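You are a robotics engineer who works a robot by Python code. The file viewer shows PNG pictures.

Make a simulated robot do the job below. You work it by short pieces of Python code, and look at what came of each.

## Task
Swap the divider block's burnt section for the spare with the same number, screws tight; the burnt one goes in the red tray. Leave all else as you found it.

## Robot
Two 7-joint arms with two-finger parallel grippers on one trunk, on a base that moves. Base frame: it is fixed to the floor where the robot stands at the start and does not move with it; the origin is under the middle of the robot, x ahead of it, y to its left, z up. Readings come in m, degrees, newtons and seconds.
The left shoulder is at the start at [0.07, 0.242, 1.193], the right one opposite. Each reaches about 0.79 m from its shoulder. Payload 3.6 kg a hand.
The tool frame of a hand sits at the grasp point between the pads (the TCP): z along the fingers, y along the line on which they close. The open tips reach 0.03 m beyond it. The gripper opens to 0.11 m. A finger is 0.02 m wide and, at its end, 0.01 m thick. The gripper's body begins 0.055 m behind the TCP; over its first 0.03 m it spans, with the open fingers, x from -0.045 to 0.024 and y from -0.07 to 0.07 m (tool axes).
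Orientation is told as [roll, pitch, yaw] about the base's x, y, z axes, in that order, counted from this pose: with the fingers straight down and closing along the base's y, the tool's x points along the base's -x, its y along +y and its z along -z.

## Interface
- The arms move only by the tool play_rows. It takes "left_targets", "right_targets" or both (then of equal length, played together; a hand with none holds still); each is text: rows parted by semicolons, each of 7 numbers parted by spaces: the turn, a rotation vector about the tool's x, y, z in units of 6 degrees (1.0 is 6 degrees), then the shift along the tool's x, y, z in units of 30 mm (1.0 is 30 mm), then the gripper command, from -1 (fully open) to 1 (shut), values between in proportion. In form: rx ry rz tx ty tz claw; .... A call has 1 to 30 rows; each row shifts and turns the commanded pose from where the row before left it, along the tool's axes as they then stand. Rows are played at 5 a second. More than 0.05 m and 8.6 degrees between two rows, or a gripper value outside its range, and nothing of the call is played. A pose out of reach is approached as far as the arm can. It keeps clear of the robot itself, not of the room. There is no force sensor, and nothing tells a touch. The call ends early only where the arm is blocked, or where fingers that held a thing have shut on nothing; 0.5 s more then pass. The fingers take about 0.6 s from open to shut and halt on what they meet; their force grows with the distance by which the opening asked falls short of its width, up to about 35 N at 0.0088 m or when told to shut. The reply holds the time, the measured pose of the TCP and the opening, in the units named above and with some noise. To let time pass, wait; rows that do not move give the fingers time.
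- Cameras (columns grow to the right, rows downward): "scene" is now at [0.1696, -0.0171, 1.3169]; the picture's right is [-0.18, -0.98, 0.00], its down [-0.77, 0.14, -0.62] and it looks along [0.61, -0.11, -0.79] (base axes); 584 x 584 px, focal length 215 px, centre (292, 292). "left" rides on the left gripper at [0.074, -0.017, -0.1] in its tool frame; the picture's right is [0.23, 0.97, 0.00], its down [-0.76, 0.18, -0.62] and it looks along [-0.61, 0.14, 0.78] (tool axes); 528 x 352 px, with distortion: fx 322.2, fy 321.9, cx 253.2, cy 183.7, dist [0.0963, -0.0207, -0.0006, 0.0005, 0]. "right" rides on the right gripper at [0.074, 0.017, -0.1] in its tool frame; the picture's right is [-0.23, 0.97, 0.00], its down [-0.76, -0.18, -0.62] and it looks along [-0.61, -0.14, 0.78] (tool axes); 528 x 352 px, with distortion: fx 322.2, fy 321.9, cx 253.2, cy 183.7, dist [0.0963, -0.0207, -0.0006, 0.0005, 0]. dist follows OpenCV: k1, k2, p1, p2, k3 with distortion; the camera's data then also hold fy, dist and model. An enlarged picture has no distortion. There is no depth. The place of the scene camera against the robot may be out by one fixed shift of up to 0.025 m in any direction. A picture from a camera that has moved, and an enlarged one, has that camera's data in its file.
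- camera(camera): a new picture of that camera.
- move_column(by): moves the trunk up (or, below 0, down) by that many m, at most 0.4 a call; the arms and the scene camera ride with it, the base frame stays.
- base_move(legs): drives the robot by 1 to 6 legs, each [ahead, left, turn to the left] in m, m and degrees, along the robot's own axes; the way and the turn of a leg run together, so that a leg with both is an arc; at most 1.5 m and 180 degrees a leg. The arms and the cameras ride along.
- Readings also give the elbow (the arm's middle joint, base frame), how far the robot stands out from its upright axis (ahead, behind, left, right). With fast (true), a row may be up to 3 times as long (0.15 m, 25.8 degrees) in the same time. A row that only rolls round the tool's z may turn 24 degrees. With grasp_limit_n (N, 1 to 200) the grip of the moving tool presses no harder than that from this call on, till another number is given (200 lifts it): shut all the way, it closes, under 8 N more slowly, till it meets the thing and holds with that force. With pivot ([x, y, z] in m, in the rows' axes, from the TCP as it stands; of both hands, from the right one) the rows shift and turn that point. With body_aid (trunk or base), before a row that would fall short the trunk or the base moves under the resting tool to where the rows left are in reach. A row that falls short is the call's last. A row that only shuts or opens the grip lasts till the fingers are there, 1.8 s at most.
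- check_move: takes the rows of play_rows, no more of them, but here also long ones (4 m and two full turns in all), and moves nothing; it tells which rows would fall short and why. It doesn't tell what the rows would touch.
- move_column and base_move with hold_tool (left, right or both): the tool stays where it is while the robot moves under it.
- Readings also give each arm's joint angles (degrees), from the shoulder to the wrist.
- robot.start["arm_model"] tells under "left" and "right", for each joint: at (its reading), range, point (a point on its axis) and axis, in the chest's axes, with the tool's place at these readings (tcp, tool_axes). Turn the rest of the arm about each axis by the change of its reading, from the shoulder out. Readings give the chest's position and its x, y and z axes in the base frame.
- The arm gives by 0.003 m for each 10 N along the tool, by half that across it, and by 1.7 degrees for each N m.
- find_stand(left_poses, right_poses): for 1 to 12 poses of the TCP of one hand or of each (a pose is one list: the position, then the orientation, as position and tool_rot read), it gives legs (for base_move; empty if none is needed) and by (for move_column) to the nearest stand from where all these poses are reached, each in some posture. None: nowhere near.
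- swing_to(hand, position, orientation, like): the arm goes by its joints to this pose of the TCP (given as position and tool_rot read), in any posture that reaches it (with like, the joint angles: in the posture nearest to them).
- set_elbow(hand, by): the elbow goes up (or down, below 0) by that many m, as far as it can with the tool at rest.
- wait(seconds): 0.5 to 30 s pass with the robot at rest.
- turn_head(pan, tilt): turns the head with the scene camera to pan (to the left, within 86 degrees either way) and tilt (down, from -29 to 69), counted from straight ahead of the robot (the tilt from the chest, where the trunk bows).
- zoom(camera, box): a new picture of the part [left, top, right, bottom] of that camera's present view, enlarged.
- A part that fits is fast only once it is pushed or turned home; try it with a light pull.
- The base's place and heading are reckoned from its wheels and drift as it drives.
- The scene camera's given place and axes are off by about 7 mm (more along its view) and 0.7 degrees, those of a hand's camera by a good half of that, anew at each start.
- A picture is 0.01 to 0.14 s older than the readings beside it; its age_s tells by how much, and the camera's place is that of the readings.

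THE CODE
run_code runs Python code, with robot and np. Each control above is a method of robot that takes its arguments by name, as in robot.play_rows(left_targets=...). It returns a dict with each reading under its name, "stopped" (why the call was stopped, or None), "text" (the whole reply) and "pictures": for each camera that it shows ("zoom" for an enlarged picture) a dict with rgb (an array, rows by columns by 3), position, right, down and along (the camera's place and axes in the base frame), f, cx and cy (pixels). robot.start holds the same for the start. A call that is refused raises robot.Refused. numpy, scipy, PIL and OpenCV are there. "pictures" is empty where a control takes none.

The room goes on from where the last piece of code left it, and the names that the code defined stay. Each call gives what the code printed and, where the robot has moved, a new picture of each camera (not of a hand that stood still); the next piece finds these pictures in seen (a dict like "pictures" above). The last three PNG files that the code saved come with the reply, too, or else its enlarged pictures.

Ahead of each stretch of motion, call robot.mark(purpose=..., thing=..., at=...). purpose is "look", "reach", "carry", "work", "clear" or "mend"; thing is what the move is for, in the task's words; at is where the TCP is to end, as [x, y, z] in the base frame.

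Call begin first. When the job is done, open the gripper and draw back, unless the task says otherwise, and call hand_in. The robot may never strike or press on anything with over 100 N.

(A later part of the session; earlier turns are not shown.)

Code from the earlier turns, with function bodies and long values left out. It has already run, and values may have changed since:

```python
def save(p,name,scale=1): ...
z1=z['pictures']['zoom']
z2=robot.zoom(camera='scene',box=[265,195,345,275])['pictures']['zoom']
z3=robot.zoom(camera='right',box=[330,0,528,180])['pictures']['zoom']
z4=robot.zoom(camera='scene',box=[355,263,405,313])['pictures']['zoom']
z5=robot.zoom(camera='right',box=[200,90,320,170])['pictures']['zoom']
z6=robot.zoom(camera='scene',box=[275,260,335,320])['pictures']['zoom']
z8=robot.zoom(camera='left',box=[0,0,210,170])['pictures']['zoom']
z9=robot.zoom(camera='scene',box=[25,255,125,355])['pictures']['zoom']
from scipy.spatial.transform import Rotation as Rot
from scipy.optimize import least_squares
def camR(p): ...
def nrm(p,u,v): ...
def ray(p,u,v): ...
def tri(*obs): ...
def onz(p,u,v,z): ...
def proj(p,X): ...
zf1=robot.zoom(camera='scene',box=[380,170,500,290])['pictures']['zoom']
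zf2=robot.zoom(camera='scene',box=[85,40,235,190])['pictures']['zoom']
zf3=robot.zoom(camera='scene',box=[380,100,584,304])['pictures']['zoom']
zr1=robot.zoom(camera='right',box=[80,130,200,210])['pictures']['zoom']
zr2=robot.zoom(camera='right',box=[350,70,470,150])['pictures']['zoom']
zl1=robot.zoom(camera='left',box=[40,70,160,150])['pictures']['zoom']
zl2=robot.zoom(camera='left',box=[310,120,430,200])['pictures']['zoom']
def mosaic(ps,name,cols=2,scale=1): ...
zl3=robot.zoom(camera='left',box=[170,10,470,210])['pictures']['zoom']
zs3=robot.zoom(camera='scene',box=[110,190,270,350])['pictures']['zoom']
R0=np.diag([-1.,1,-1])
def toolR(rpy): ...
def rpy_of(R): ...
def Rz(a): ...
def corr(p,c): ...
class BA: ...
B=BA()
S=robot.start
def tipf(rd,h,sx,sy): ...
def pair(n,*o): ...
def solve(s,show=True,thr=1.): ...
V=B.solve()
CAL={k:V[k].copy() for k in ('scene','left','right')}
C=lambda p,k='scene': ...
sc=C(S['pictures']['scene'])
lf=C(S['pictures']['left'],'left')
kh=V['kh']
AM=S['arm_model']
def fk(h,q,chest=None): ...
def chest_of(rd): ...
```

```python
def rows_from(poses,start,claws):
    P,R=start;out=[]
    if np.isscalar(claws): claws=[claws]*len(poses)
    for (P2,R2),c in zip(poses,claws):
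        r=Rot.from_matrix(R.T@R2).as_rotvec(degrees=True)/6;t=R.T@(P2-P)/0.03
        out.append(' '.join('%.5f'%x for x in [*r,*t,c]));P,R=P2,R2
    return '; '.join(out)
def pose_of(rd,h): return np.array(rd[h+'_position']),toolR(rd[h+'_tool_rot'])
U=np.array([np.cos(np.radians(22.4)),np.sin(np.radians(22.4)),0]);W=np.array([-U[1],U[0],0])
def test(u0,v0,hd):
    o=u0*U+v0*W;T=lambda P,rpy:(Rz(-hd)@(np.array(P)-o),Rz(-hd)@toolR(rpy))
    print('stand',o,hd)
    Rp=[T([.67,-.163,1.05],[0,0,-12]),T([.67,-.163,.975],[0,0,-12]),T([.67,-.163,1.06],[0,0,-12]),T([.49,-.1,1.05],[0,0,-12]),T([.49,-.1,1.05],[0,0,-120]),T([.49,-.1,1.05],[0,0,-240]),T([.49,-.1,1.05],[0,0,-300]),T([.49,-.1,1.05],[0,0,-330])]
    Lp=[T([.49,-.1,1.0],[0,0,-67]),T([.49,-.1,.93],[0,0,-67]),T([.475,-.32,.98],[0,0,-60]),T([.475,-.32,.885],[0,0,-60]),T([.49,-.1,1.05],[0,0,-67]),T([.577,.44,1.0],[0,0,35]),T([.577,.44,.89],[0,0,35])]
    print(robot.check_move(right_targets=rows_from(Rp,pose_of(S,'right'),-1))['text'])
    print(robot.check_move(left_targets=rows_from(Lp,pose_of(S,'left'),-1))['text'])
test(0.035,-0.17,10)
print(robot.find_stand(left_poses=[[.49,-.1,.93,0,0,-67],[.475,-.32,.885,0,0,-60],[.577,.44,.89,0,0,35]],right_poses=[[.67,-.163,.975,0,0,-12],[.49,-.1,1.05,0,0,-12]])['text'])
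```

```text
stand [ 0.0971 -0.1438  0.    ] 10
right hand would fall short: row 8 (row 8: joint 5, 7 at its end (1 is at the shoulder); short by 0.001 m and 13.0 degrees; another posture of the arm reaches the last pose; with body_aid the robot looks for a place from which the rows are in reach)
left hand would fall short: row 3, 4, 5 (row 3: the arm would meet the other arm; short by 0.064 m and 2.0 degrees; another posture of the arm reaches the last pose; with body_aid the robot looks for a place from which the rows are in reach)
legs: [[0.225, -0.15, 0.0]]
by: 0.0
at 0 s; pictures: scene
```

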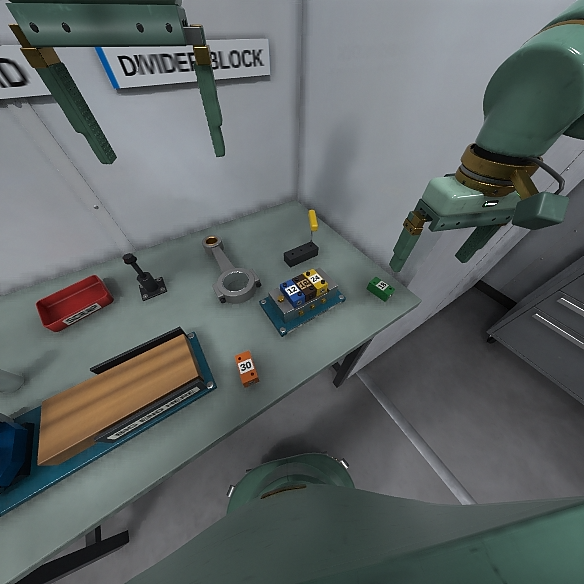

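```python
uv=lambda X:np.array([X@U,X@W,X[2]])
rt=C(S['pictures']['right'],'right')
def vline(*obs):
    A=[];b=[]
    for p,u,v in obs:
        o,d=ray(p,u,v);n=np.array([-d[1],d[0]]);n/=np.linalg.norm(n);A.append(n);b.append(n@o[:2])
    return np.r_[np.linalg.lstsq(np.array(A),np.array(b),rcond=None)[0],0]
print('corner',uv(vline((C(zf3),120/1.5,805/1.5),(C(zf1),300/1.5,700/1.5),(C(zr1,'right'),468,38),(C(zr1,'right'),385,345))))
print('floor',[uv(onz(sc,*a,0)) for a in [(355,372),(480,280),(340,380),(128,538),(40,578)]])
print('inner corner',uv(onz(C(z2),232,30,0.85)))
zw=robot.zoom(camera='scene',box=[300,130,584,414])['pictures']['zoom'];save(zw,'a.png',1.5)
zw2=robot.zoom(camera='right',box=[60,0,360,290])['pictures']['zoom'];save(zw2,'b.png',1.5)
```

```text
corner [ 0.3072 -0.5523  0.    ]
floor [array([ 0.3167, -0.6304,  0.    ]), array([ 0.3164, -1.9919,  0.    ]), array([ 0.3297, -0.5251,  0.    ]), array([ 0.3202,  0.5965, -0.    ]), array([0.3878, 0.8865, 0.    ])]
inner corner [ 0.8548 -0.5515  0.85  ]
at 0 s; pictures: a.png, b.png
```

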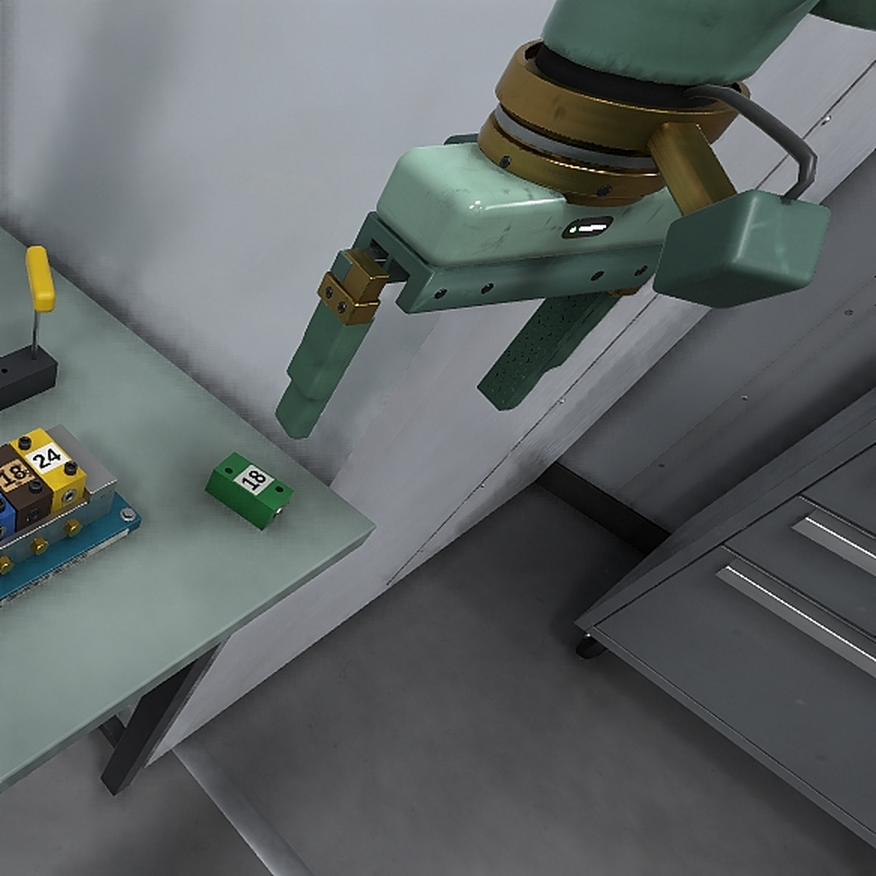

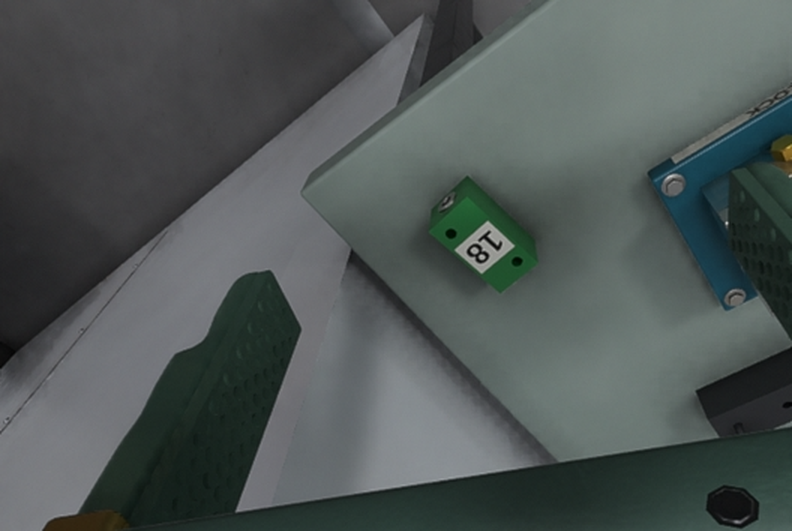

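```python
def ik(h,P,R,q0,chest,ez=None):
    q0=np.array(q0,float)
    def f(q):
        p,r,pts=fk(h,q,chest)
        e=[(p-P)*1000,Rot.from_matrix(r@R.T).as_rotvec(degrees=True)*5,(q-q0)*0.002]
        if ez is not None: e.append([(pts[3][2]-ez)*20])
        return np.concatenate(e)
    o=least_squares(f,q0);p,r,pts=fk(h,o.x,chest)
    return o.x,pts,np.linalg.norm(o.fun[:6])
def wall_d(X):
    u,v,_=uv(X);du=0.31-u;dv=v+0.552
    return np.hypot(max(du,0),max(dv,0))
def chest_at(x,y,hd):
    cp,cR=chest_of(S);return Rz(hd)@cp+[x,y,0],Rz(hd)@cR
for st in [(0.03,0.022,4),(0.04,0.02,2)]:
  ch=chest_at(*st);print(st)
  for ez in (1.22,1.28):
    q=S['right_joint angles']
    for n,P,y in [('mid',[.58,-.14,1.06],-12),('keyup',[.67,-.163,1.04],-12),('key',[.67,-.163,.975],-12),('blk',[.49,-.1,1.04],-12),('blk',[.49,-.1,.94],-67),('spare',[.488,-.305,.9],-59)]:
        q,pts,e=ik('right',np.array(P),toolR([0,0,y]),q,ch,ez);print(n,q.round(0),uv(pts[3]),round(wall_d(pts[3]),3),round(e,2))
  q=S['left_joint angles']
  for n,P,y in [('blk',[.49,-.1,1.0],-67),('blk',[.49,-.1,.93],-67),('tray',[.577,.44,.89],-50)]:
        q,pts,e=ik('left',np.array(P),toolR([0,0,y]),q,ch);print(n,q.round(0),uv(pts[3]),round(e,2))
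```

```text
(0.03, 0.022, 4)
mid [ 104.   37.  -88.   88. -125.  118. -152.] [ 0.2265 -0.4815  1.22  ] 0.109 0.0
keyup [ 104.   25.  -94.   56. -121.  112. -170.] [ 0.2697 -0.4372  1.2199] 0.122 0.0
key [ 105.   24. -113.   56. -100.   92. -162.] [ 0.2742 -0.4315  1.2197] 0.126 0.0
blk [ 104.   39.  -91.  110. -121.  112. -129.] [ 0.2164 -0.4896  1.2201] 0.113 0.0
blk [ 106.   36. -112.  109. -114.   85.  -62.] [ 0.2275 -0.4806  1.2198] 0.109 0.0
spare [ 115.   64. -131.  109. -112.   75.  -95.] [ 0.089  -0.5481  1.2199] 0.221 0.0
mid [ 119.   35. -111.   88. -103.   99. -146.] [ 0.2215 -0.4712  1.2797] 0.12 0.0
keyup [ 118.   20. -129.   56.  -83.   92. -166.] [ 0.2723 -0.4153  1.2797] 0.142 0.0
key [ 119.   11. -153.   56.  -53.   73. -167.] [ 0.2924 -0.3826  1.2793] 0.17 0.0
blk [ 119.   37. -110.  110. -104.   94. -124.] [ 0.2116 -0.479   1.2803] 0.122 0.0
blk [ 120.   29. -130.  109.  -98.   68.  -57.] [ 0.2397 -0.4542  1.2798] 0.12 0.0
spare [ 131.   52. -156.  109.  -95.   56.  -90.] [ 0.1245 -0.5268  1.2799] 0.187 0.0
blk [ 101.  -18.  -94.   60.  128. -105.   39.] [0.4139 0.0099 1.2039] 0.0
blk [ 93. -18. -98.  58. 119. -98.  35.] [0.4096 0.0071 1.1623] 0.0
tray [ 87.  46. -93.  66. 115. -92.  -7.] [0.4634 0.3381 1.1464] 0.0
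(0.04, 0.02, 2)
mid [ 103.   34.  -88.   88. -125.  118. -152.] [ 0.2283 -0.4849  1.22  ] 0.106 0.0
keyup [ 104.   23.  -94.   57. -121.  112. -169.] [ 0.2702 -0.4414  1.2199] 0.118 0.0
key [ 105.   22. -113.   57. -101.   92. -162.] [ 0.2746 -0.4357  1.2197] 0.122 0.0
blk [ 104.   36.  -90.  110. -121.  112. -129.] [ 0.2193 -0.4923  1.2201] 0.109 0.0
blk [ 106.   34. -111.  109. -114.   85.  -61.] [ 0.2303 -0.4832  1.2198] 0.105 0.0
spare [ 113.   62. -129.  110. -113.   75.  -94.] [ 0.0906 -0.5528  1.2199] 0.219 0.0
mid [ 118.   32. -110.   88. -103.   99. -145.] [ 0.2231 -0.4747  1.2797] 0.116 0.0
keyup [ 118.   18. -127.   57.  -84.   92. -165.] [ 0.2725 -0.4198  1.2797] 0.137 0.0
key [ 119.   10. -151.   57.  -55.   73. -166.] [ 0.292  -0.3879  1.2793] 0.165 0.0
blk [ 119.   34. -108.  110. -104.   94. -123.] [ 0.2144 -0.4818  1.2803] 0.119 0.0
blk [ 119.   27. -129.  109.  -98.   68.  -57.] [ 0.2421 -0.4566  1.2798] 0.117 0.0
spare [ 129.   50. -154.  110.  -96.   56.  -89.] [ 0.1258 -0.5313  1.2799] 0.185 0.0
blk [ 100.  -13.  -93.   67.  127. -106.   44.] [0.4379 0.0091 1.2019] 0.0
blk [ 92. -14. -97.  65. 118. -99.  41.] [0.434 0.007 1.159] 0.0
tray [ 85.  52. -91.  72. 113. -92.  -4.] [0.4694 0.3475 1.1458] 0.0
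at 0 s; pictures: none, as the robot has not moved
```

```python
print([uv(onz(sc,*a,0.85)).round(3) for a in [(130,583),(180,545),(230,510),(270,493),(320,486),(400,500)]])
for z in (0.968,0.972,0.976):
    a=onz(C(z2),340,113,z);b=onz(C(z2),362,224,z);print(a,b,(a+b)/2,np.degrees(np.arctan2(a[1]-b[1],a[0]-b[0])))
print(np.linalg.norm(onz(C(z2),335,238,0.964)-onz(C(z2),386,235,0.964)))
print(np.linalg.norm(onz(C(z6),287/1.5,270/1.5,0.927)-onz(C(z6),347/1.5,270/1.5,0.927)))
zk=robot.zoom(camera='scene',box=[288,203,338,253])['pictures']['zoom'];save(zk,'a.png',1.5)
def ztop(cam,X,half,ref=None):
    p=ref or robot.camera(camera=cam)['pictures'][cam]
    c=proj(C(p,cam),X);H,Wd=p['rgb'].shape[:2];hx=half*Wd/H
    x0=int(round(min(max(c[0]-hx,0),Wd-2*hx)));y0=int(round(min(max(c[1]-half,0),H-2*half)))
    return robot.zoom(camera=cam,box=[x0,y0,int(x0+2*hx),int(y0+2*half)])['pictures']['zoom']
za=ztop('scene',(V['sF']+V['sB'])/2,12);save(za,'b.png',1.5);print(za['f'])
```

```text
[array([0.172, 0.155, 0.85 ]), array([0.17 , 0.093, 0.85 ]), array([0.165, 0.022, 0.85 ]), array([ 0.15 , -0.036,  0.85 ]), array([ 0.115, -0.105,  0.85 ]), array([ 0.038, -0.196,  0.85 ])]
[ 0.715 -0.168  0.968] [ 0.6433 -0.1588  0.968 ] [ 0.6792 -0.1634  0.968 ] -7.365421056174665
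[ 0.7085 -0.1662  0.972 ] [ 0.6377 -0.157   0.972 ] [ 0.6731 -0.1616  0.972 ] -7.36542105617463
[ 0.702  -0.1643  0.976 ] [ 0.632  -0.1553  0.976 ] [ 0.667  -0.1598  0.976 ] -7.36542105617464
0.01835641412432231
0.009489069867799644
3443.9
at 0 s; pictures: a.png, b.png
```

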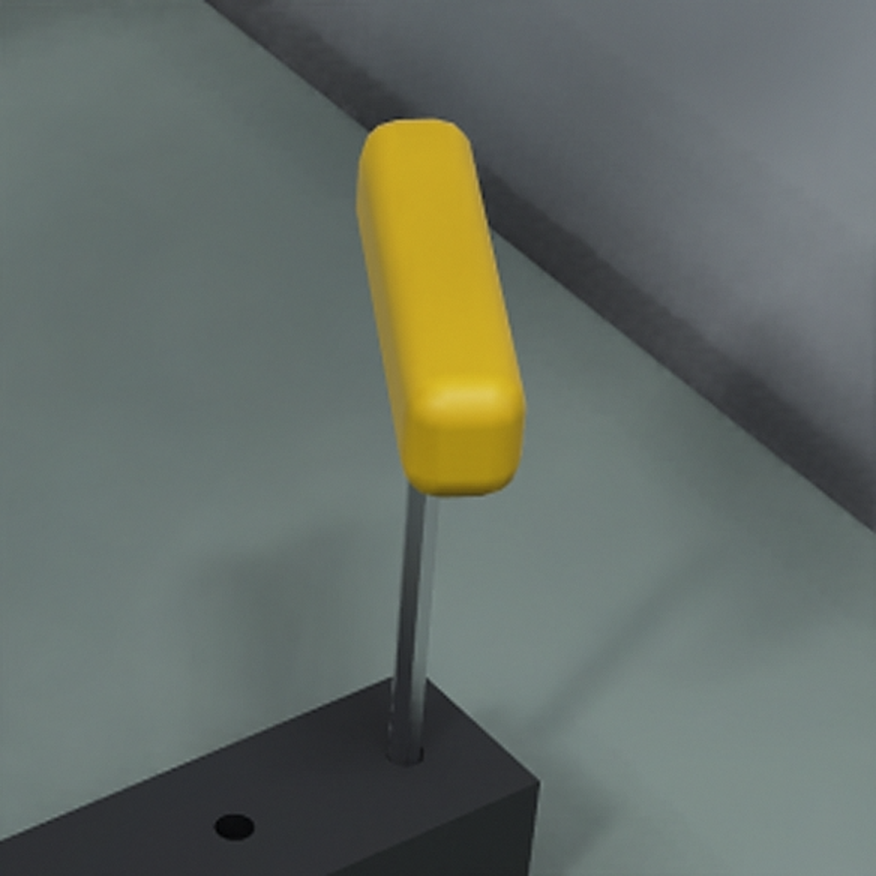

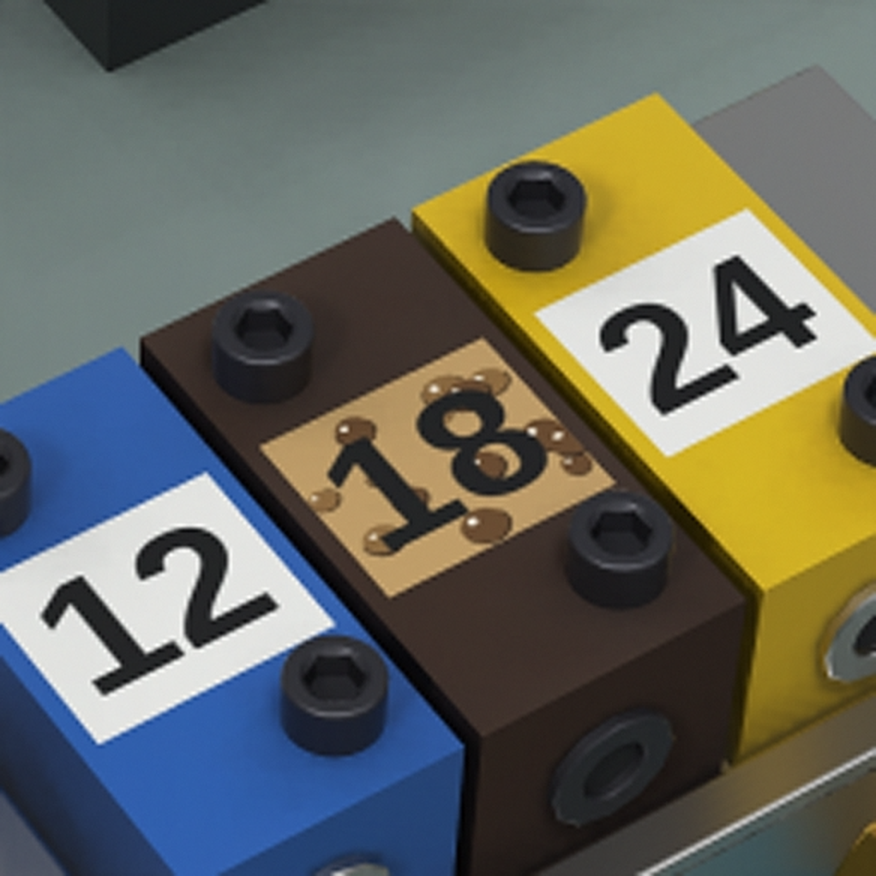

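```python
robot.mark(purpose='reach',thing='hex key',at=[0.670,-0.162,0.975])
r=robot.base_move(legs=[[0.047,0.038,0.0]]);print(r['text']);RD=r
```

```text
time_s: 1.8
left_position: [0.525, 0.1149, 1.2273]
left_tool_rot: [0.0, 0.1, -0.2]
left_grip_width: 0.1097
left_joint angles: [132.7, 19.1, -98.5, 81.8, 163.5, -121.2, 104.1]
left_elbow: [0.3741, 0.3538, 1.3613]
right_position: [0.4413, -0.2477, 1.0741]
right_tool_rot: [0.1, 0.1, -0.1]
right_grip_width: 0.1099
right_joint angles: [106.8, 65.4, -85.4, 123.9, -121.8, 121.8, -162.7]
right_elbow: [0.2732, -0.4748, 1.2198]
trunk travel left (down, up): [-0.309, 0.454]
robot x, y, heading: [0.0487, 0.0352, 0.2]
stands out: [0.531, 0.317, 0.385, 0.579]
chest position: [0.0997, 0.037, 1.1962]
chest axes: [[0.9902, -0.0019, -0.1397], [0.0019, 1.0, 0.0003], [0.1397, -0.0006, 0.9902]]
head pan, tilt: [-10.2, 51.9]
at 2 s; pictures: scene, right, left
```

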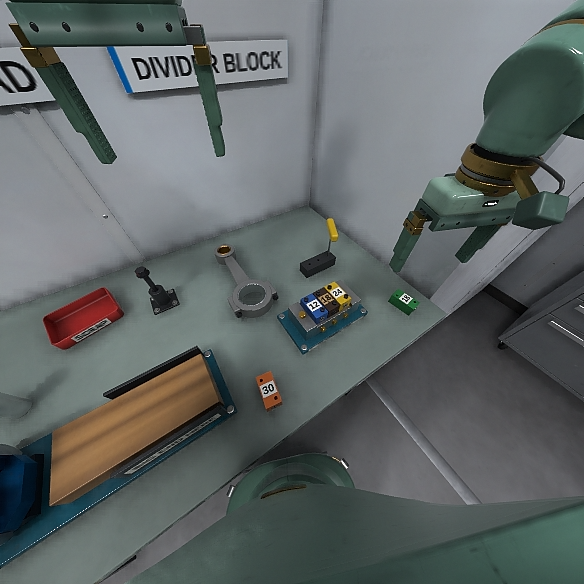

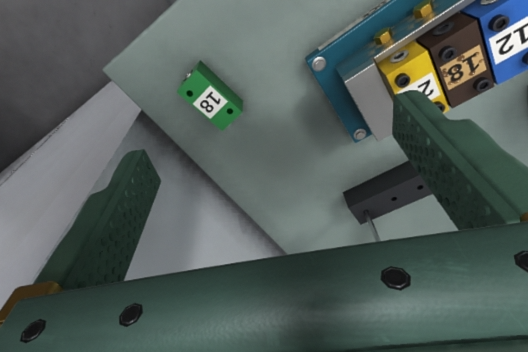

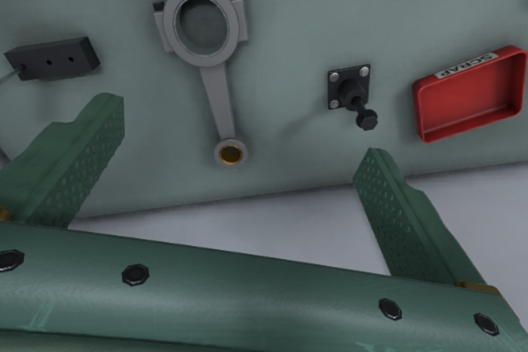

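```python
for i in range(3):
    r=robot.camera(camera='right');p=r['pictures']['right'];print(p['position'],p['along'],p['right'])
print(r.keys(),r['text'])
print(seen['right']['position'])
def tcp_from_cam(p,h):
    s=1 if h=='right' else -1
    M=np.array([[-0.2271*s,0.9739,0],[-0.7613,-0.1777*s,-0.6235],[-0.6072,-0.1417*s,0.7818]]).T
    Uu,_,Vt=np.linalg.svd(M);M=Uu@Vt
    R=camR(p)@M.T;return np.array(p['position'])-R@[0.074,0.017*s,-0.1],R
for h in ('left','right'):
    P,R=tcp_from_cam(seen[h],h);print(P,rpy_of(R),fk(h,RD[h+'_joint angles'],chest_of(RD))[0])
    P,R=tcp_from_cam(S['pictures'][h],h);print(P,rpy_of(R))
blk=(V['sF']+V['sB'])/2
a1=ztop('scene',blk-[0,0,0.03],48);save(a1,'a.png',1.5)
a2=robot.zoom(camera='right',box=[300,0,528,152])['pictures']['zoom'];save(a2,'b.png',2)
a3=ztop('right',V['mh'],35);a4=ztop('left',V['mh'],35);a5=ztop('right',(V['hF']+V['hB'])/2,40);a6=ztop('scene',V['mh']+[0,0,0.04],35)
mosaic([a3,a4,a5,a6],'c.png')
```

```text
[ 0.3684 -0.2292  1.1757] [ 0.6061 -0.143  -0.7824] [ 0.2284  0.9736 -0.0009]
[ 0.3684 -0.2292  1.1757] [ 0.6061 -0.143  -0.7824] [ 0.2284  0.9736 -0.0009]
[ 0.3684 -0.2292  1.1757] [ 0.6061 -0.143  -0.7824] [ 0.2284  0.9736 -0.0009]
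dict_keys(['stopped', 'text', 'taken', 'pictures']) taken
[ 0.3684 -0.2292  1.1757]
[0.5262 0.1137 1.2282] [-0.136  -0.0182 -0.1588] [0.5243 0.1131 1.2286]
[0.4769 0.0762 1.2274] [ 0.0078 -0.0243  0.0223]
[ 0.4423 -0.2464  1.0756] [-0.0388  0.0691 -0.0732] [ 0.4419 -0.2468  1.0767]
[ 0.3948 -0.2845  1.0759] [0.0146 0.0186 0.0059]
at 2 s; pictures: a.png, b.png, c.png
```

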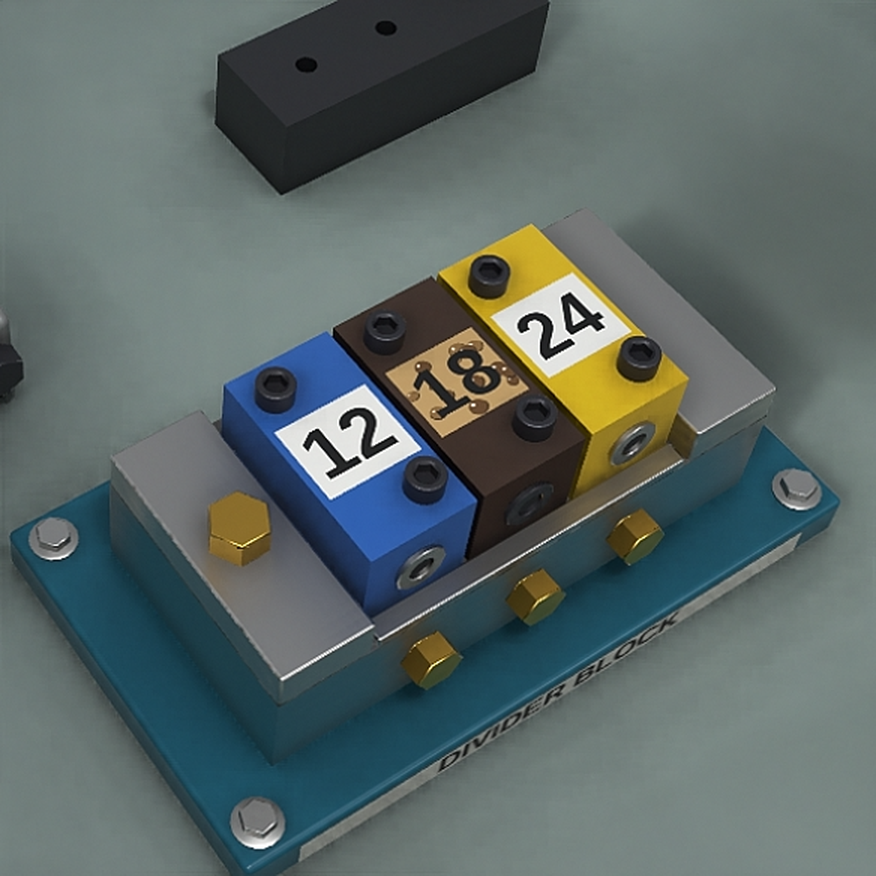

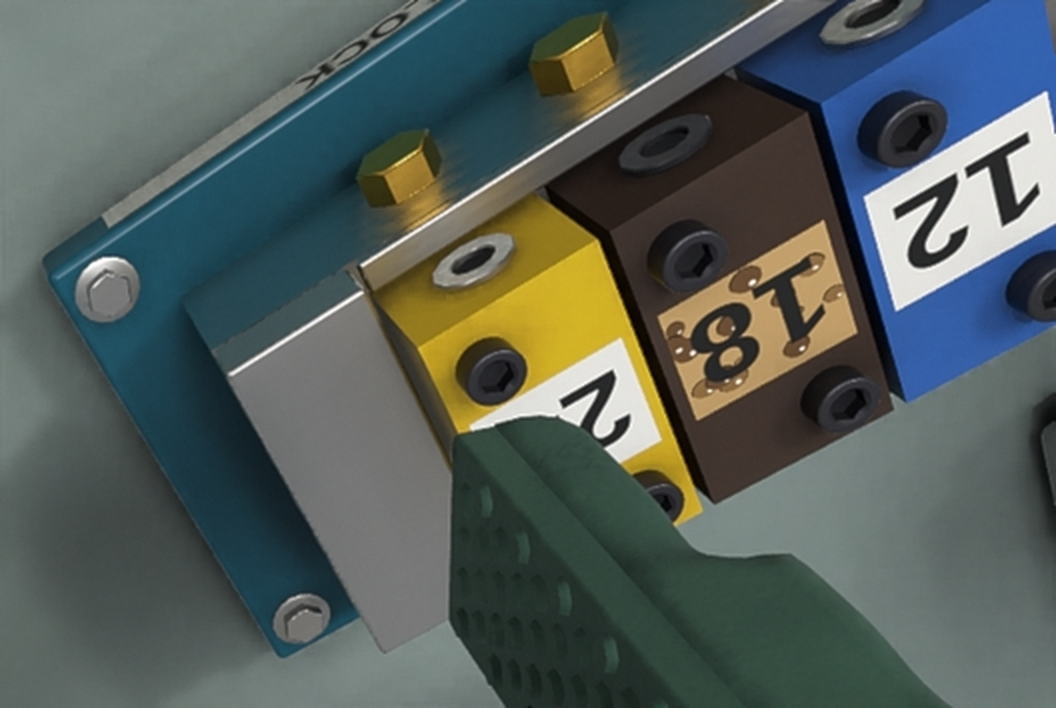

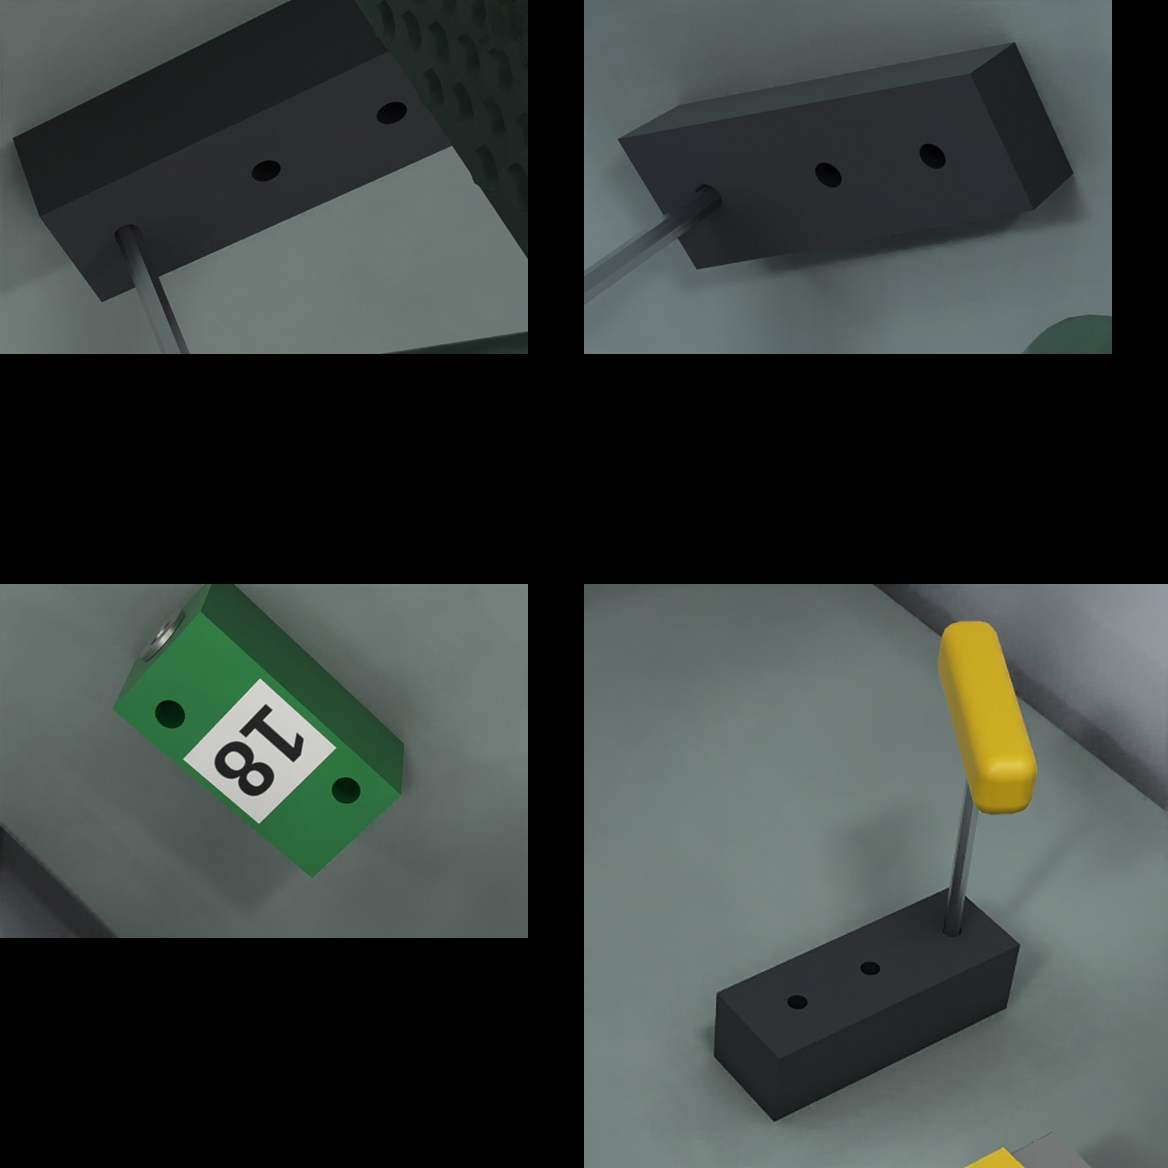

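```python
import time
for i in range(3):
    for c in ('right','scene'):
        p=robot.camera(camera=c)['pictures'][c];print(c,p['position'],p['along'],p['right'],p['age_s'])
    time.sleep(0.2)
for i in range(3):
    r=robot.wait(seconds=0.5)
    p=robot.camera(camera='right')['pictures']['right'];P,R=tcp_from_cam(p,'right')
    print(r['time_s'],r['right_position'],r['right_tool_rot'],P,rpy_of(R),r['right_joint angles'],r['chest position'],r['right_grip_width'])
    p=robot.camera(camera='scene')['pictures']['scene'];print(p['position'],p['along'],p['right'])
```

```text
right [ 0.3684 -0.2292  1.1757] [ 0.6061 -0.143  -0.7824] [ 0.2284  0.9736 -0.0009] 0.106
scene [0.2184 0.0209 1.3169] [ 0.6074 -0.1101 -0.7867] [-0.1787 -0.9839 -0.0002] 0.094
right [ 0.3684 -0.2292  1.1757] [ 0.6061 -0.143  -0.7824] [ 0.2284  0.9736 -0.0009] 0.106
scene [0.2184 0.0209 1.3169] [ 0.6074 -0.1101 -0.7867] [-0.1787 -0.9839 -0.0002] 0.094
right [ 0.3684 -0.2292  1.1757] [ 0.6061 -0.143  -0.7824] [ 0.2284  0.9736 -0.0009] 0.106
scene [0.2184 0.0209 1.3169] [ 0.6074 -0.1101 -0.7867] [-0.1787 -0.9839 -0.0002] 0.094
2.4 [0.4413, -0.2475, 1.0741] [0.1, 0.1, -0.1] [ 0.4424 -0.2463  1.0757] [-0.0484  0.0704 -0.0727] [106.8, 65.4, -85.4, 123.9, -121.8, 121.8, -162.7] [0.0997, 0.0371, 1.1961] 0.1099
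[0.2185 0.0211 1.3169] [ 0.6073 -0.1102 -0.7868] [-0.1786 -0.9839  0.    ]
2.9 [0.4413, -0.2475, 1.0741] [0.1, 0.1, -0.1] [ 0.4424 -0.2462  1.0756] [-0.0498  0.0721 -0.0706] [106.8, 65.4, -85.4, 123.9, -121.8, 121.8, -162.7] [0.0997, 0.0371, 1.1961] 0.1099
[0.2185 0.0211 1.3169] [ 0.6073 -0.1102 -0.7868] [-0.1786 -0.9839  0.    ]
3.4 [0.4413, -0.2475, 1.0741] [0.1, 0.1, -0.1] [ 0.4424 -0.2462  1.0756] [-0.048   0.0721 -0.0727] [106.8, 65.4, -85.4, 123.9, -121.8, 121.8, -162.7] [0.0998, 0.0371, 1.1961] 0.1099
[0.2185 0.0211 1.3169] [ 0.6073 -0.1102 -0.7868] [-0.1786 -0.9839  0.    ]
at 3 s; pictures: scene
```

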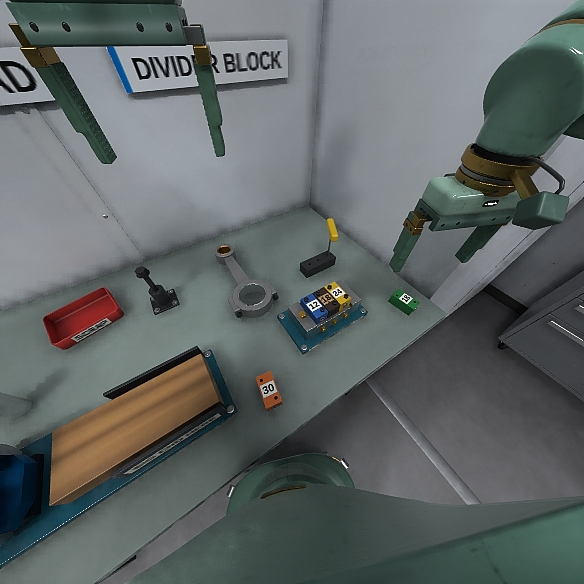

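```python
B.var('drift',[0,0,0],[.002,.002,.003])
def wrap(f):
    def g(V):
        X=f(V);d=V['drift'];return np.array([X[0]-d[2]*X[1]+d[0],X[1]+d[2]*X[0]+d[1],X[2]])
    return g
B.obs=[(c,p,u,(f if t.startswith('tip') else wrap(f)),s,t) for c,p,u,f,s,t in B.obs if not t.startswith('tip')]
# fingertips again, now through the hand cameras' places; 'off' = rounding of the told camera place in the tool frame
for h in ('left','right'): B.var('off'+h,[0,0,0],0.0003)
def tipg(PR,h,w,sx,sy):
    P,R=PR
    return lambda V:P+R@(V['off'+h]+np.array([sx*V['tip'][0],sy*(w/2+V['tip'][2]),V['tip'][1]]))
pr=tcp_from_cam(zr1,'right');pl=tcp_from_cam(zl1,'left')
tr=lambda a,b:tipg(pr,'right',0.11,a,b);tl=lambda a,b:tipg(pl,'left',0.11,a,b)
B.see('right',zr1,277,85,tr(1,-1),3,'tip');B.see('right',zr1,352,226,tr(-1,-1),3,'tip')
B.see('right',zr2,727-528,108,tr(1,1),3,'tip');B.see('right',zr2,722-528,290,tr(-1,1),6,'tip')
B.see('left',zl1,361,472-354,tl(1,-1),3,'tip');B.see('left',zl1,364,645-354,tl(-1,-1),6,'tip')
B.see('left',zl2,793-528,475-354,tl(1,1),3,'tip');B.see('left',zl2,719-528,616-354,tl(-1,1),3,'tip')
B.see('scene',zf1,544/1.5,624/1.5,tr(-1,-1),2,'tipR');B.see('scene',zf1,597/1.5,681/1.5,tr(1,-1),2,'tipR')
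B.see('scene',zf1,145/1.5,744/1.5,tr(1,1),2,'tipR')
B.see('scene',zf2,187/1.5,687/1.5,tl(-1,1),2,'tipL');B.see('scene',zf2,156/1.5,725/1.5,tl(1,1),2,'tipL');B.see('scene',zf2,767/1.5,685/1.5,tl(1,-1),2,'tipL')
def add(cam,p,d,sc=1,ox=0,oy=0,sig=1.):
    for n,(u,v) in d.items(): B.see(cam,p,(u-ox)/sc,(v-oy)/sc,n,sig)
add('scene',a1,dict(sF=(534,411),sB=(384,326),yB=(489,269),yF=(639,351),uF=(425,473),uB=(276,382),bBL=(52,535),bFR=(799,486),mh=(385,28),lh=(306,65),rFL=(285,126),rFLb=(281,194),rFRb=(536,71),lu0=(276,432),lu1=(365,385),lu2=(423,450),lu3=(331,499),ly0=(491,316),ly1=(576,273),ly2=(631,333),ly3=(546,377)),1.5)
add('right',a2,dict(sF=(696,261),sB=(848,405),yB=(662,503),yF=(496,377),uF=(912,134),bFR=(108,295),bBR=(303,624),lu2=(864,196),lu1=(896,310),lu3=(1047,91),ly3=(622,339),ly0=(662,444)),2)
add('right',a3,dict(mh=(265.5,171),lh=(391.5,113),rFR=(39,215),rFRb=(13,139),rBR=(102,302),kh=(128,235)))
add('left',a4,dict(mh=(828,175),lh=(932,156),rFR=(618,139),rFRb=(681,104),rBR=(697,269),rFL=(970,74),rFLb=(1015,42),rBL=(1033,210),kh=(708,197)),1,584)
add('right',a5,dict(hF=(170,714),hB=(346,790),g0=(201,611),g1=(113,709),g2=(312,878),g3=(402,794),g5=(404,743)),1,0,584)
add('scene',a6,dict(mh=(870,968),lh=(797,1002),rFR=(1020,944),rFRb=(1007,1008),rFL=(779,1059),rFLb=(774,1121),rBL=(717,993),kh=(952,931)),1,584,584)
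B.extra.append(lambda V:np.array([V[n][2]-V['sB'][2] for n in ('yF','uF','uB')]+[V[n][2]-V['kh'][2] for n in ('lh','rBL','rBR')]+[V[n][2]-V['lu0'][2] for n in ('lu1','lu2','lu3','ly0','ly1','ly2','ly3')])/0.0001)
t0=time.time();V=B.solve(thr=1.5);print(time.time()-t0)
for n in V: print(n,V[n],B.sd[n])
CAL={k:V[k].copy() for k in ('scene','left','right')}
```

```text
cost 120.04090258842047 dof 256
right sF [ 1.3 -1.5]
right sB [ 0.2 -2.8]
left sB [-2.3 -0.1]
left yB [-1.8 -1. ]
left rFL [-3.5  1.3]
left rFR [-2.8  1.7]
left rFRb [-3.3  2. ]
scene yB [-1.3  2.1]
right yB [-0.9  1.7]
0.8614706993103027
scene [-0.0025  0.0062  0.023   0.0109  0.0016  0.0009] [0.001  0.0016 0.0016 0.003  0.002  0.0014]
left [ 0.0017 -0.0014 -0.0034  0.0028 -0.0001  0.0076] [0.0005 0.0013 0.0016 0.0031 0.0019 0.0018]
right [-0.0048 -0.0012 -0.0014  0.0036 -0.0054  0.0074] [0.0006 0.0013 0.0016 0.0032 0.0032 0.0017]
tip [0.0098 0.0289 0.0009] [0.0001 0.002  0.0002]
sF [ 0.4742 -0.1147  0.9285] [0.0008 0.0005 0.0021]
sB [ 0.5052 -0.087   0.9285] [0.0009 0.0005 0.0021]
bFR [ 0.48   -0.1981  0.8673] [0.0009 0.0006 0.0023]
bBL [ 0.5001 -0.0037  0.8673] [0.0011 0.0005 0.0023]
bBR [ 0.5655 -0.1632  0.8673] [0.0013 0.0007 0.0023]
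yB [ 0.5166 -0.1159  0.9286] [0.0009 0.0005 0.0021]
hF [ 0.4727 -0.3223  0.8782] [0.0008 0.001  0.0024]
hB [ 0.4991 -0.2902  0.8782] [0.0009 0.0009 0.0024]
g0 [ 0.4532 -0.3081  0.8782] [0.0008 0.0009 0.0024]
g1 [ 0.4687 -0.334   0.8782] [0.0008 0.001  0.0024]
g2 [ 0.5186 -0.3042  0.8782] [0.001  0.0009 0.0024]
g3 [ 0.503  -0.2782  0.8782] [0.001  0.0008 0.0024]
g4 [ 0.4531 -0.3081  0.8509] [0.0009 0.001  0.0025]
g5 [ 0.5028 -0.2784  0.8509] [0.001  0.0009 0.0025]
kh [ 0.6674 -0.1641  0.881 ] [0.0016 0.0008 0.0024]
mh [ 0.6541 -0.1316  0.881 ] [0.0015 0.0007 0.0024]
rFL [ 0.6186 -0.092   0.881 ] [0.0014 0.0006 0.0024]
rFR [ 0.6562 -0.1847  0.8809] [0.0015 0.0008 0.0024]
rFLb [ 0.6188 -0.0921  0.851 ] [0.0015 0.0006 0.0025]
rFRb [ 0.6565 -0.1847  0.8509] [0.0017 0.0008 0.0025]
se [0.739  0.1265 0.8865] [0.0044 0.0015 0.0045]
be [0.5615 0.0587 0.8845] [0.002  0.0008 0.0034]
p1 [0.5774 0.2919 0.8616] [0.0026 0.0024 0.004 ]
p2 [0.5939 0.2528 0.8604] [0.0027 0.0021 0.004 ]
p3 [0.633  0.269  0.8605] [0.0032 0.0024 0.0043]
drift [ 0.0005 -0.0022  0.0054] [0.0003 0.0006 0.001 ]
offleft [0.0001 0.     0.0001] [0.0003 0.0003 0.0003]
offright [-0.0002 -0.     -0.    ] [0.0003 0.0003 0.0003]
yF [ 0.4863 -0.1443  0.9285] [0.0008 0.0005 0.0021]
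uF [ 0.462  -0.0852  0.9285] [0.0008 0.0005 0.0021]
uB [ 0.4933 -0.0579  0.9285] [0.001  0.0005 0.0021]
lh [ 0.6427 -0.1038  0.881 ] [0.0015 0.0006 0.0024]
lu0 [ 0.4827 -0.0558  0.9236] [0.001  0.0005 0.0021]
lu1 [ 0.4921 -0.0795  0.9236] [0.0009 0.0005 0.0021]
lu2 [ 0.4717 -0.0879  0.9236] [0.0009 0.0005 0.0021]
lu3 [ 0.4622 -0.0638  0.9236] [0.0009 0.0005 0.0021]
ly0 [ 0.5072 -0.1146  0.9236] [0.0009 0.0005 0.0021]
ly1 [ 0.5163 -0.1394  0.9236] [0.0011 0.0006 0.0021]
ly2 [ 0.4958 -0.1464  0.9236] [0.001  0.0006 0.0021]
ly3 [ 0.4867 -0.1225  0.9236] [0.0009 0.0005 0.0021]
rBR [ 0.6897 -0.1712  0.881 ] [0.0017 0.0008 0.0024]
rBL [ 0.652  -0.0788  0.881 ] [0.0015 0.0006 0.0024]
at 3 s; pictures: none, as the robot has not moved
```

```python
CMD={'right':(np.array([0.4424,-0.2464,1.0756]),toolR([0,0,-0.11])),'left':(np.array([0.5258,0.1137,1.2275]),toolR([0,0,-0.11]))}
CLAW={'right':-1.,'left':-1.}
LOG=[]
def claw_of(w): return float(np.clip(1-w/0.055,-1,1))
def ease(n,ramp=3):
    w=np.array([min(1,(i+1)/(ramp+1),(n-i)/(ramp+1)) for i in range(n)]);return np.cumsum(w)/w.sum()
def seg(A,P,dyaw=0.,R=None,n=None,vmax=0.035,wmax=8.2,ramp=2):
    """poses from A to P, turning dyaw about the vertical; the rest of the way to R is spread over it"""
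    P=np.array(P,float);P0,Ra=A
    rest=np.zeros(3) if R is None else Rot.from_matrix((Rz(dyaw)@Ra).T@R).as_rotvec()
    ang=np.linalg.norm(np.degrees(rest)+Ra.T@[0,0,dyaw])
    if n is None:
        n=1
        while True:
            m=np.diff(np.r_[0,ease(n,ramp)]).max()
            if m*np.linalg.norm(P-P0)<=vmax and m*ang<=wmax: break
            n+=1
    return [(P0+s*(P-P0),Rz(dyaw*s)@Ra@Rot.from_rotvec(rest*s).as_matrix()) for s in ease(n,ramp)]
def status(r,hands):
    for h in hands:
        p=r['pictures'].get(h) or robot.camera(camera=h)['pictures'][h]
        P,R=tcp_from_cam(p,h);Pc,Rc=CMD[h]
        print(h,'cmd',Pc,rpy_of(Rc).round(2),'| read-cmd',((np.array(r[h+'_position'])-Pc)*1000).round(1),Rot.from_matrix(toolR(r[h+'_tool_rot'])@Rc.T).as_rotvec(degrees=True).round(1),'| cam-cmd',((P-Pc)*1000).round(1),Rot.from_matrix(R@Rc.T).as_rotvec(degrees=True).round(2))
        print('   w',r[h+'_grip_width'],'q',r[h+'_joint angles'],'elbow',r[h+'_elbow'],'wall %.3f'%wall_d(np.array(r[h+'_elbow'])),'chest',r['chest position'],'t',r['time_s'])
def play(left=None,right=None,lc=None,rc=None,check=False,quiet=False,**kw):
    global RD
    a={};new={}
    for h,ps,c in (('left',left,lc),('right',right,rc)):
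        if ps is None: continue
        c=CLAW[h] if c is None else c
        a[h+'_targets']=rows_from(ps,CMD[h],c);new[h]=(ps[-1],c if np.isscalar(c) else c[-1])
    if check: print(len(left or right),robot.check_move(**a)['text']);return
    r=robot.play_rows(**a,**kw);RD=r
    for h in new: CMD[h],CLAW[h]=new[h]
    LOG.append(({k:v for k,v in r.items() if k!='pictures'},dict(CMD)))
    if r['stopped']: print('STOPPED',r['text'])
    if not quiet: status(r,new)
    return r
pr_=seg(CMD['right'],[0.668,-0.163,1.025],-187.3,n=27);pl_=seg(CMD['left'],[0.50,0.11,1.12],-84.9,n=27)
play(pl_,pr_,check=True)
```

```text
27 every row is in reach
at 3 s; pictures: scene
```

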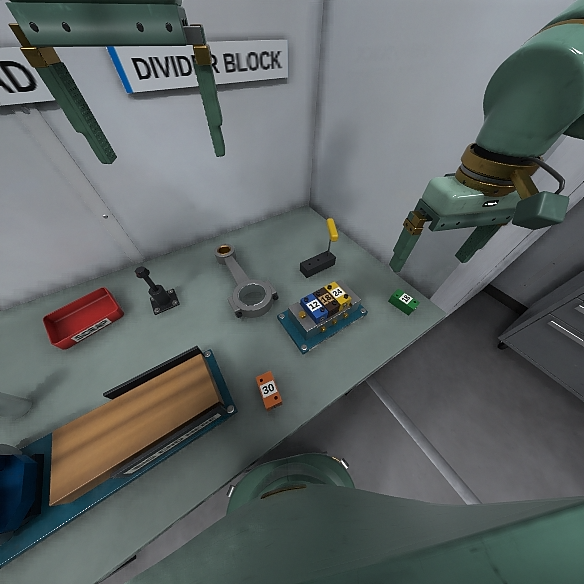

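```python
robot.mark(purpose='reach',thing='hex key',at=[0.668,-0.163,0.975])
rc_=list(np.linspace(-1,claw_of(0.05),27))
r=play(pl_[:10],pr_[:10],rc=rc_[:10])
```

```text
left cmd [0.5165 0.1124 1.1888] [  0.     0.   -30.67] | read-cmd [-0.7  1.   0.8] [0.  0.  0.3] | cam-cmd [-0.7  1.5  0.4] [0.1  0.11 0.13]
   w 0.1097 q [123.3, 22.0, -90.1, 89.3, 156.6, -123.5, 81.9] elbow [0.3919, 0.3712, 1.3202] wall 0.746 chest [0.0996, 0.0371, 1.1962] t 5.9
right cmd [ 0.5236 -0.2164  1.0574] [  0.     0.   -67.54] | read-cmd [-0.1  0.2  2.2] [-0.2  0.2  0. ] | cam-cmd [ 0.1 -1.8  1.7] [-0.24  0.19  0.14]
   w 0.0889 q [98.5, 51.5, -80.4, 105.8, -130.3, 124.1, -101.5] elbow [0.3356, -0.4314, 1.2008] wall 0.166 chest [0.0996, 0.0371, 1.1962] t 5.9
at 6 s; pictures: scene, right, left
```

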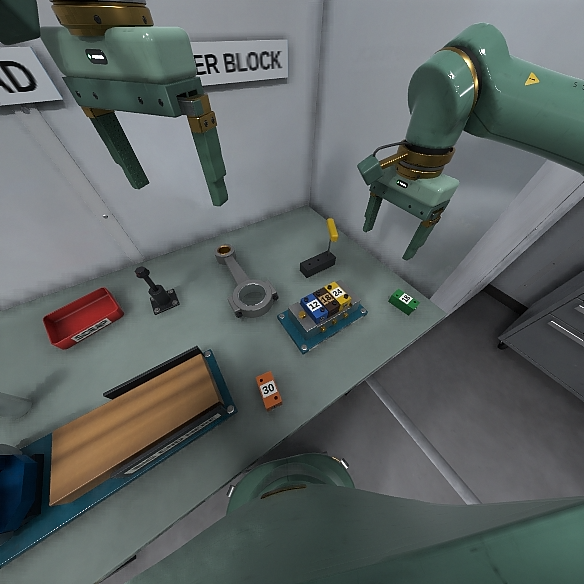

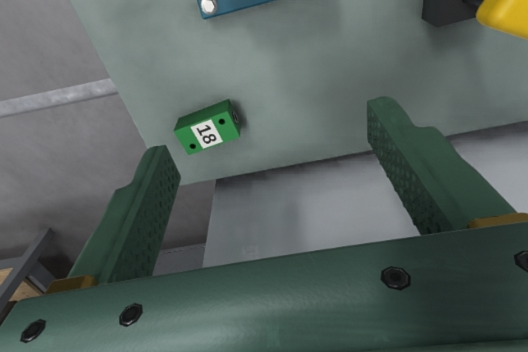

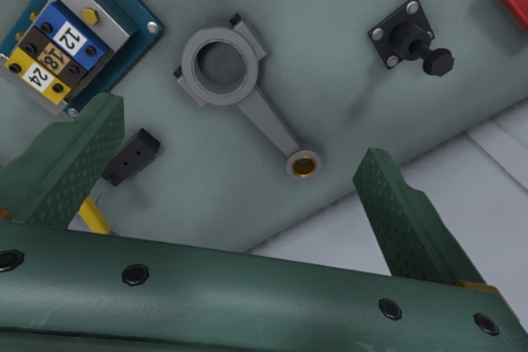

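```python
b1=ztop('right',(V['hF']+V['hB'])/2,35);b2=ztop('left',blk,55);b3=ztop('scene',CMD['right'][0]+[0,0,0.02],50);b4=robot.zoom(camera='right',box=[170,0,260,60])['pictures']['zoom'];RDb=RD
mosaic([b1,b2,b4,b3],'a.png')
r=play(pl_[10:],pr_[10:],rc=rc_[10:])
c1=ztop('scene',CMD['right'][0]+[0,0,-0.02],45);save(c1,'b.png',1.5)
c2=ztop('left',blk,55);save(c2,'c.png',2)
```

```text
left cmd [0.5  0.11 1.12] [  0.     0.   -85.01] | read-cmd [-1.9  1.4  0.8] [0.3 0.2 0.2] | cam-cmd [-1.6  0.7  0.4] [0.25 0.2  0.22]
   w 0.1097 q [104.4, 23.3, -76.2, 99.7, 148.0, -133.1, 42.8] elbow [0.4162, 0.3766, 1.2357] wall 0.742 chest [0.1015, 0.0373, 1.196] t 10.6
right cmd [ 0.668 -0.163  1.025] [  0.     0.   172.59] | read-cmd [-1.1  0.   0.8] [-0.2  0.   0.2] | cam-cmd [-1.7  0.2  0.4] [-0.03 -0.02  0.2 ]
   w 0.0492 q [93.8, 23.6, -76.0, 59.8, -141.9, 122.3, 0.0] elbow [0.4126, -0.3045, 1.1773] wall 0.122 chest [0.1015, 0.0373, 1.196] t 10.6
at 11 s; pictures: scene, right, left, a.png, b.png, c.png
```

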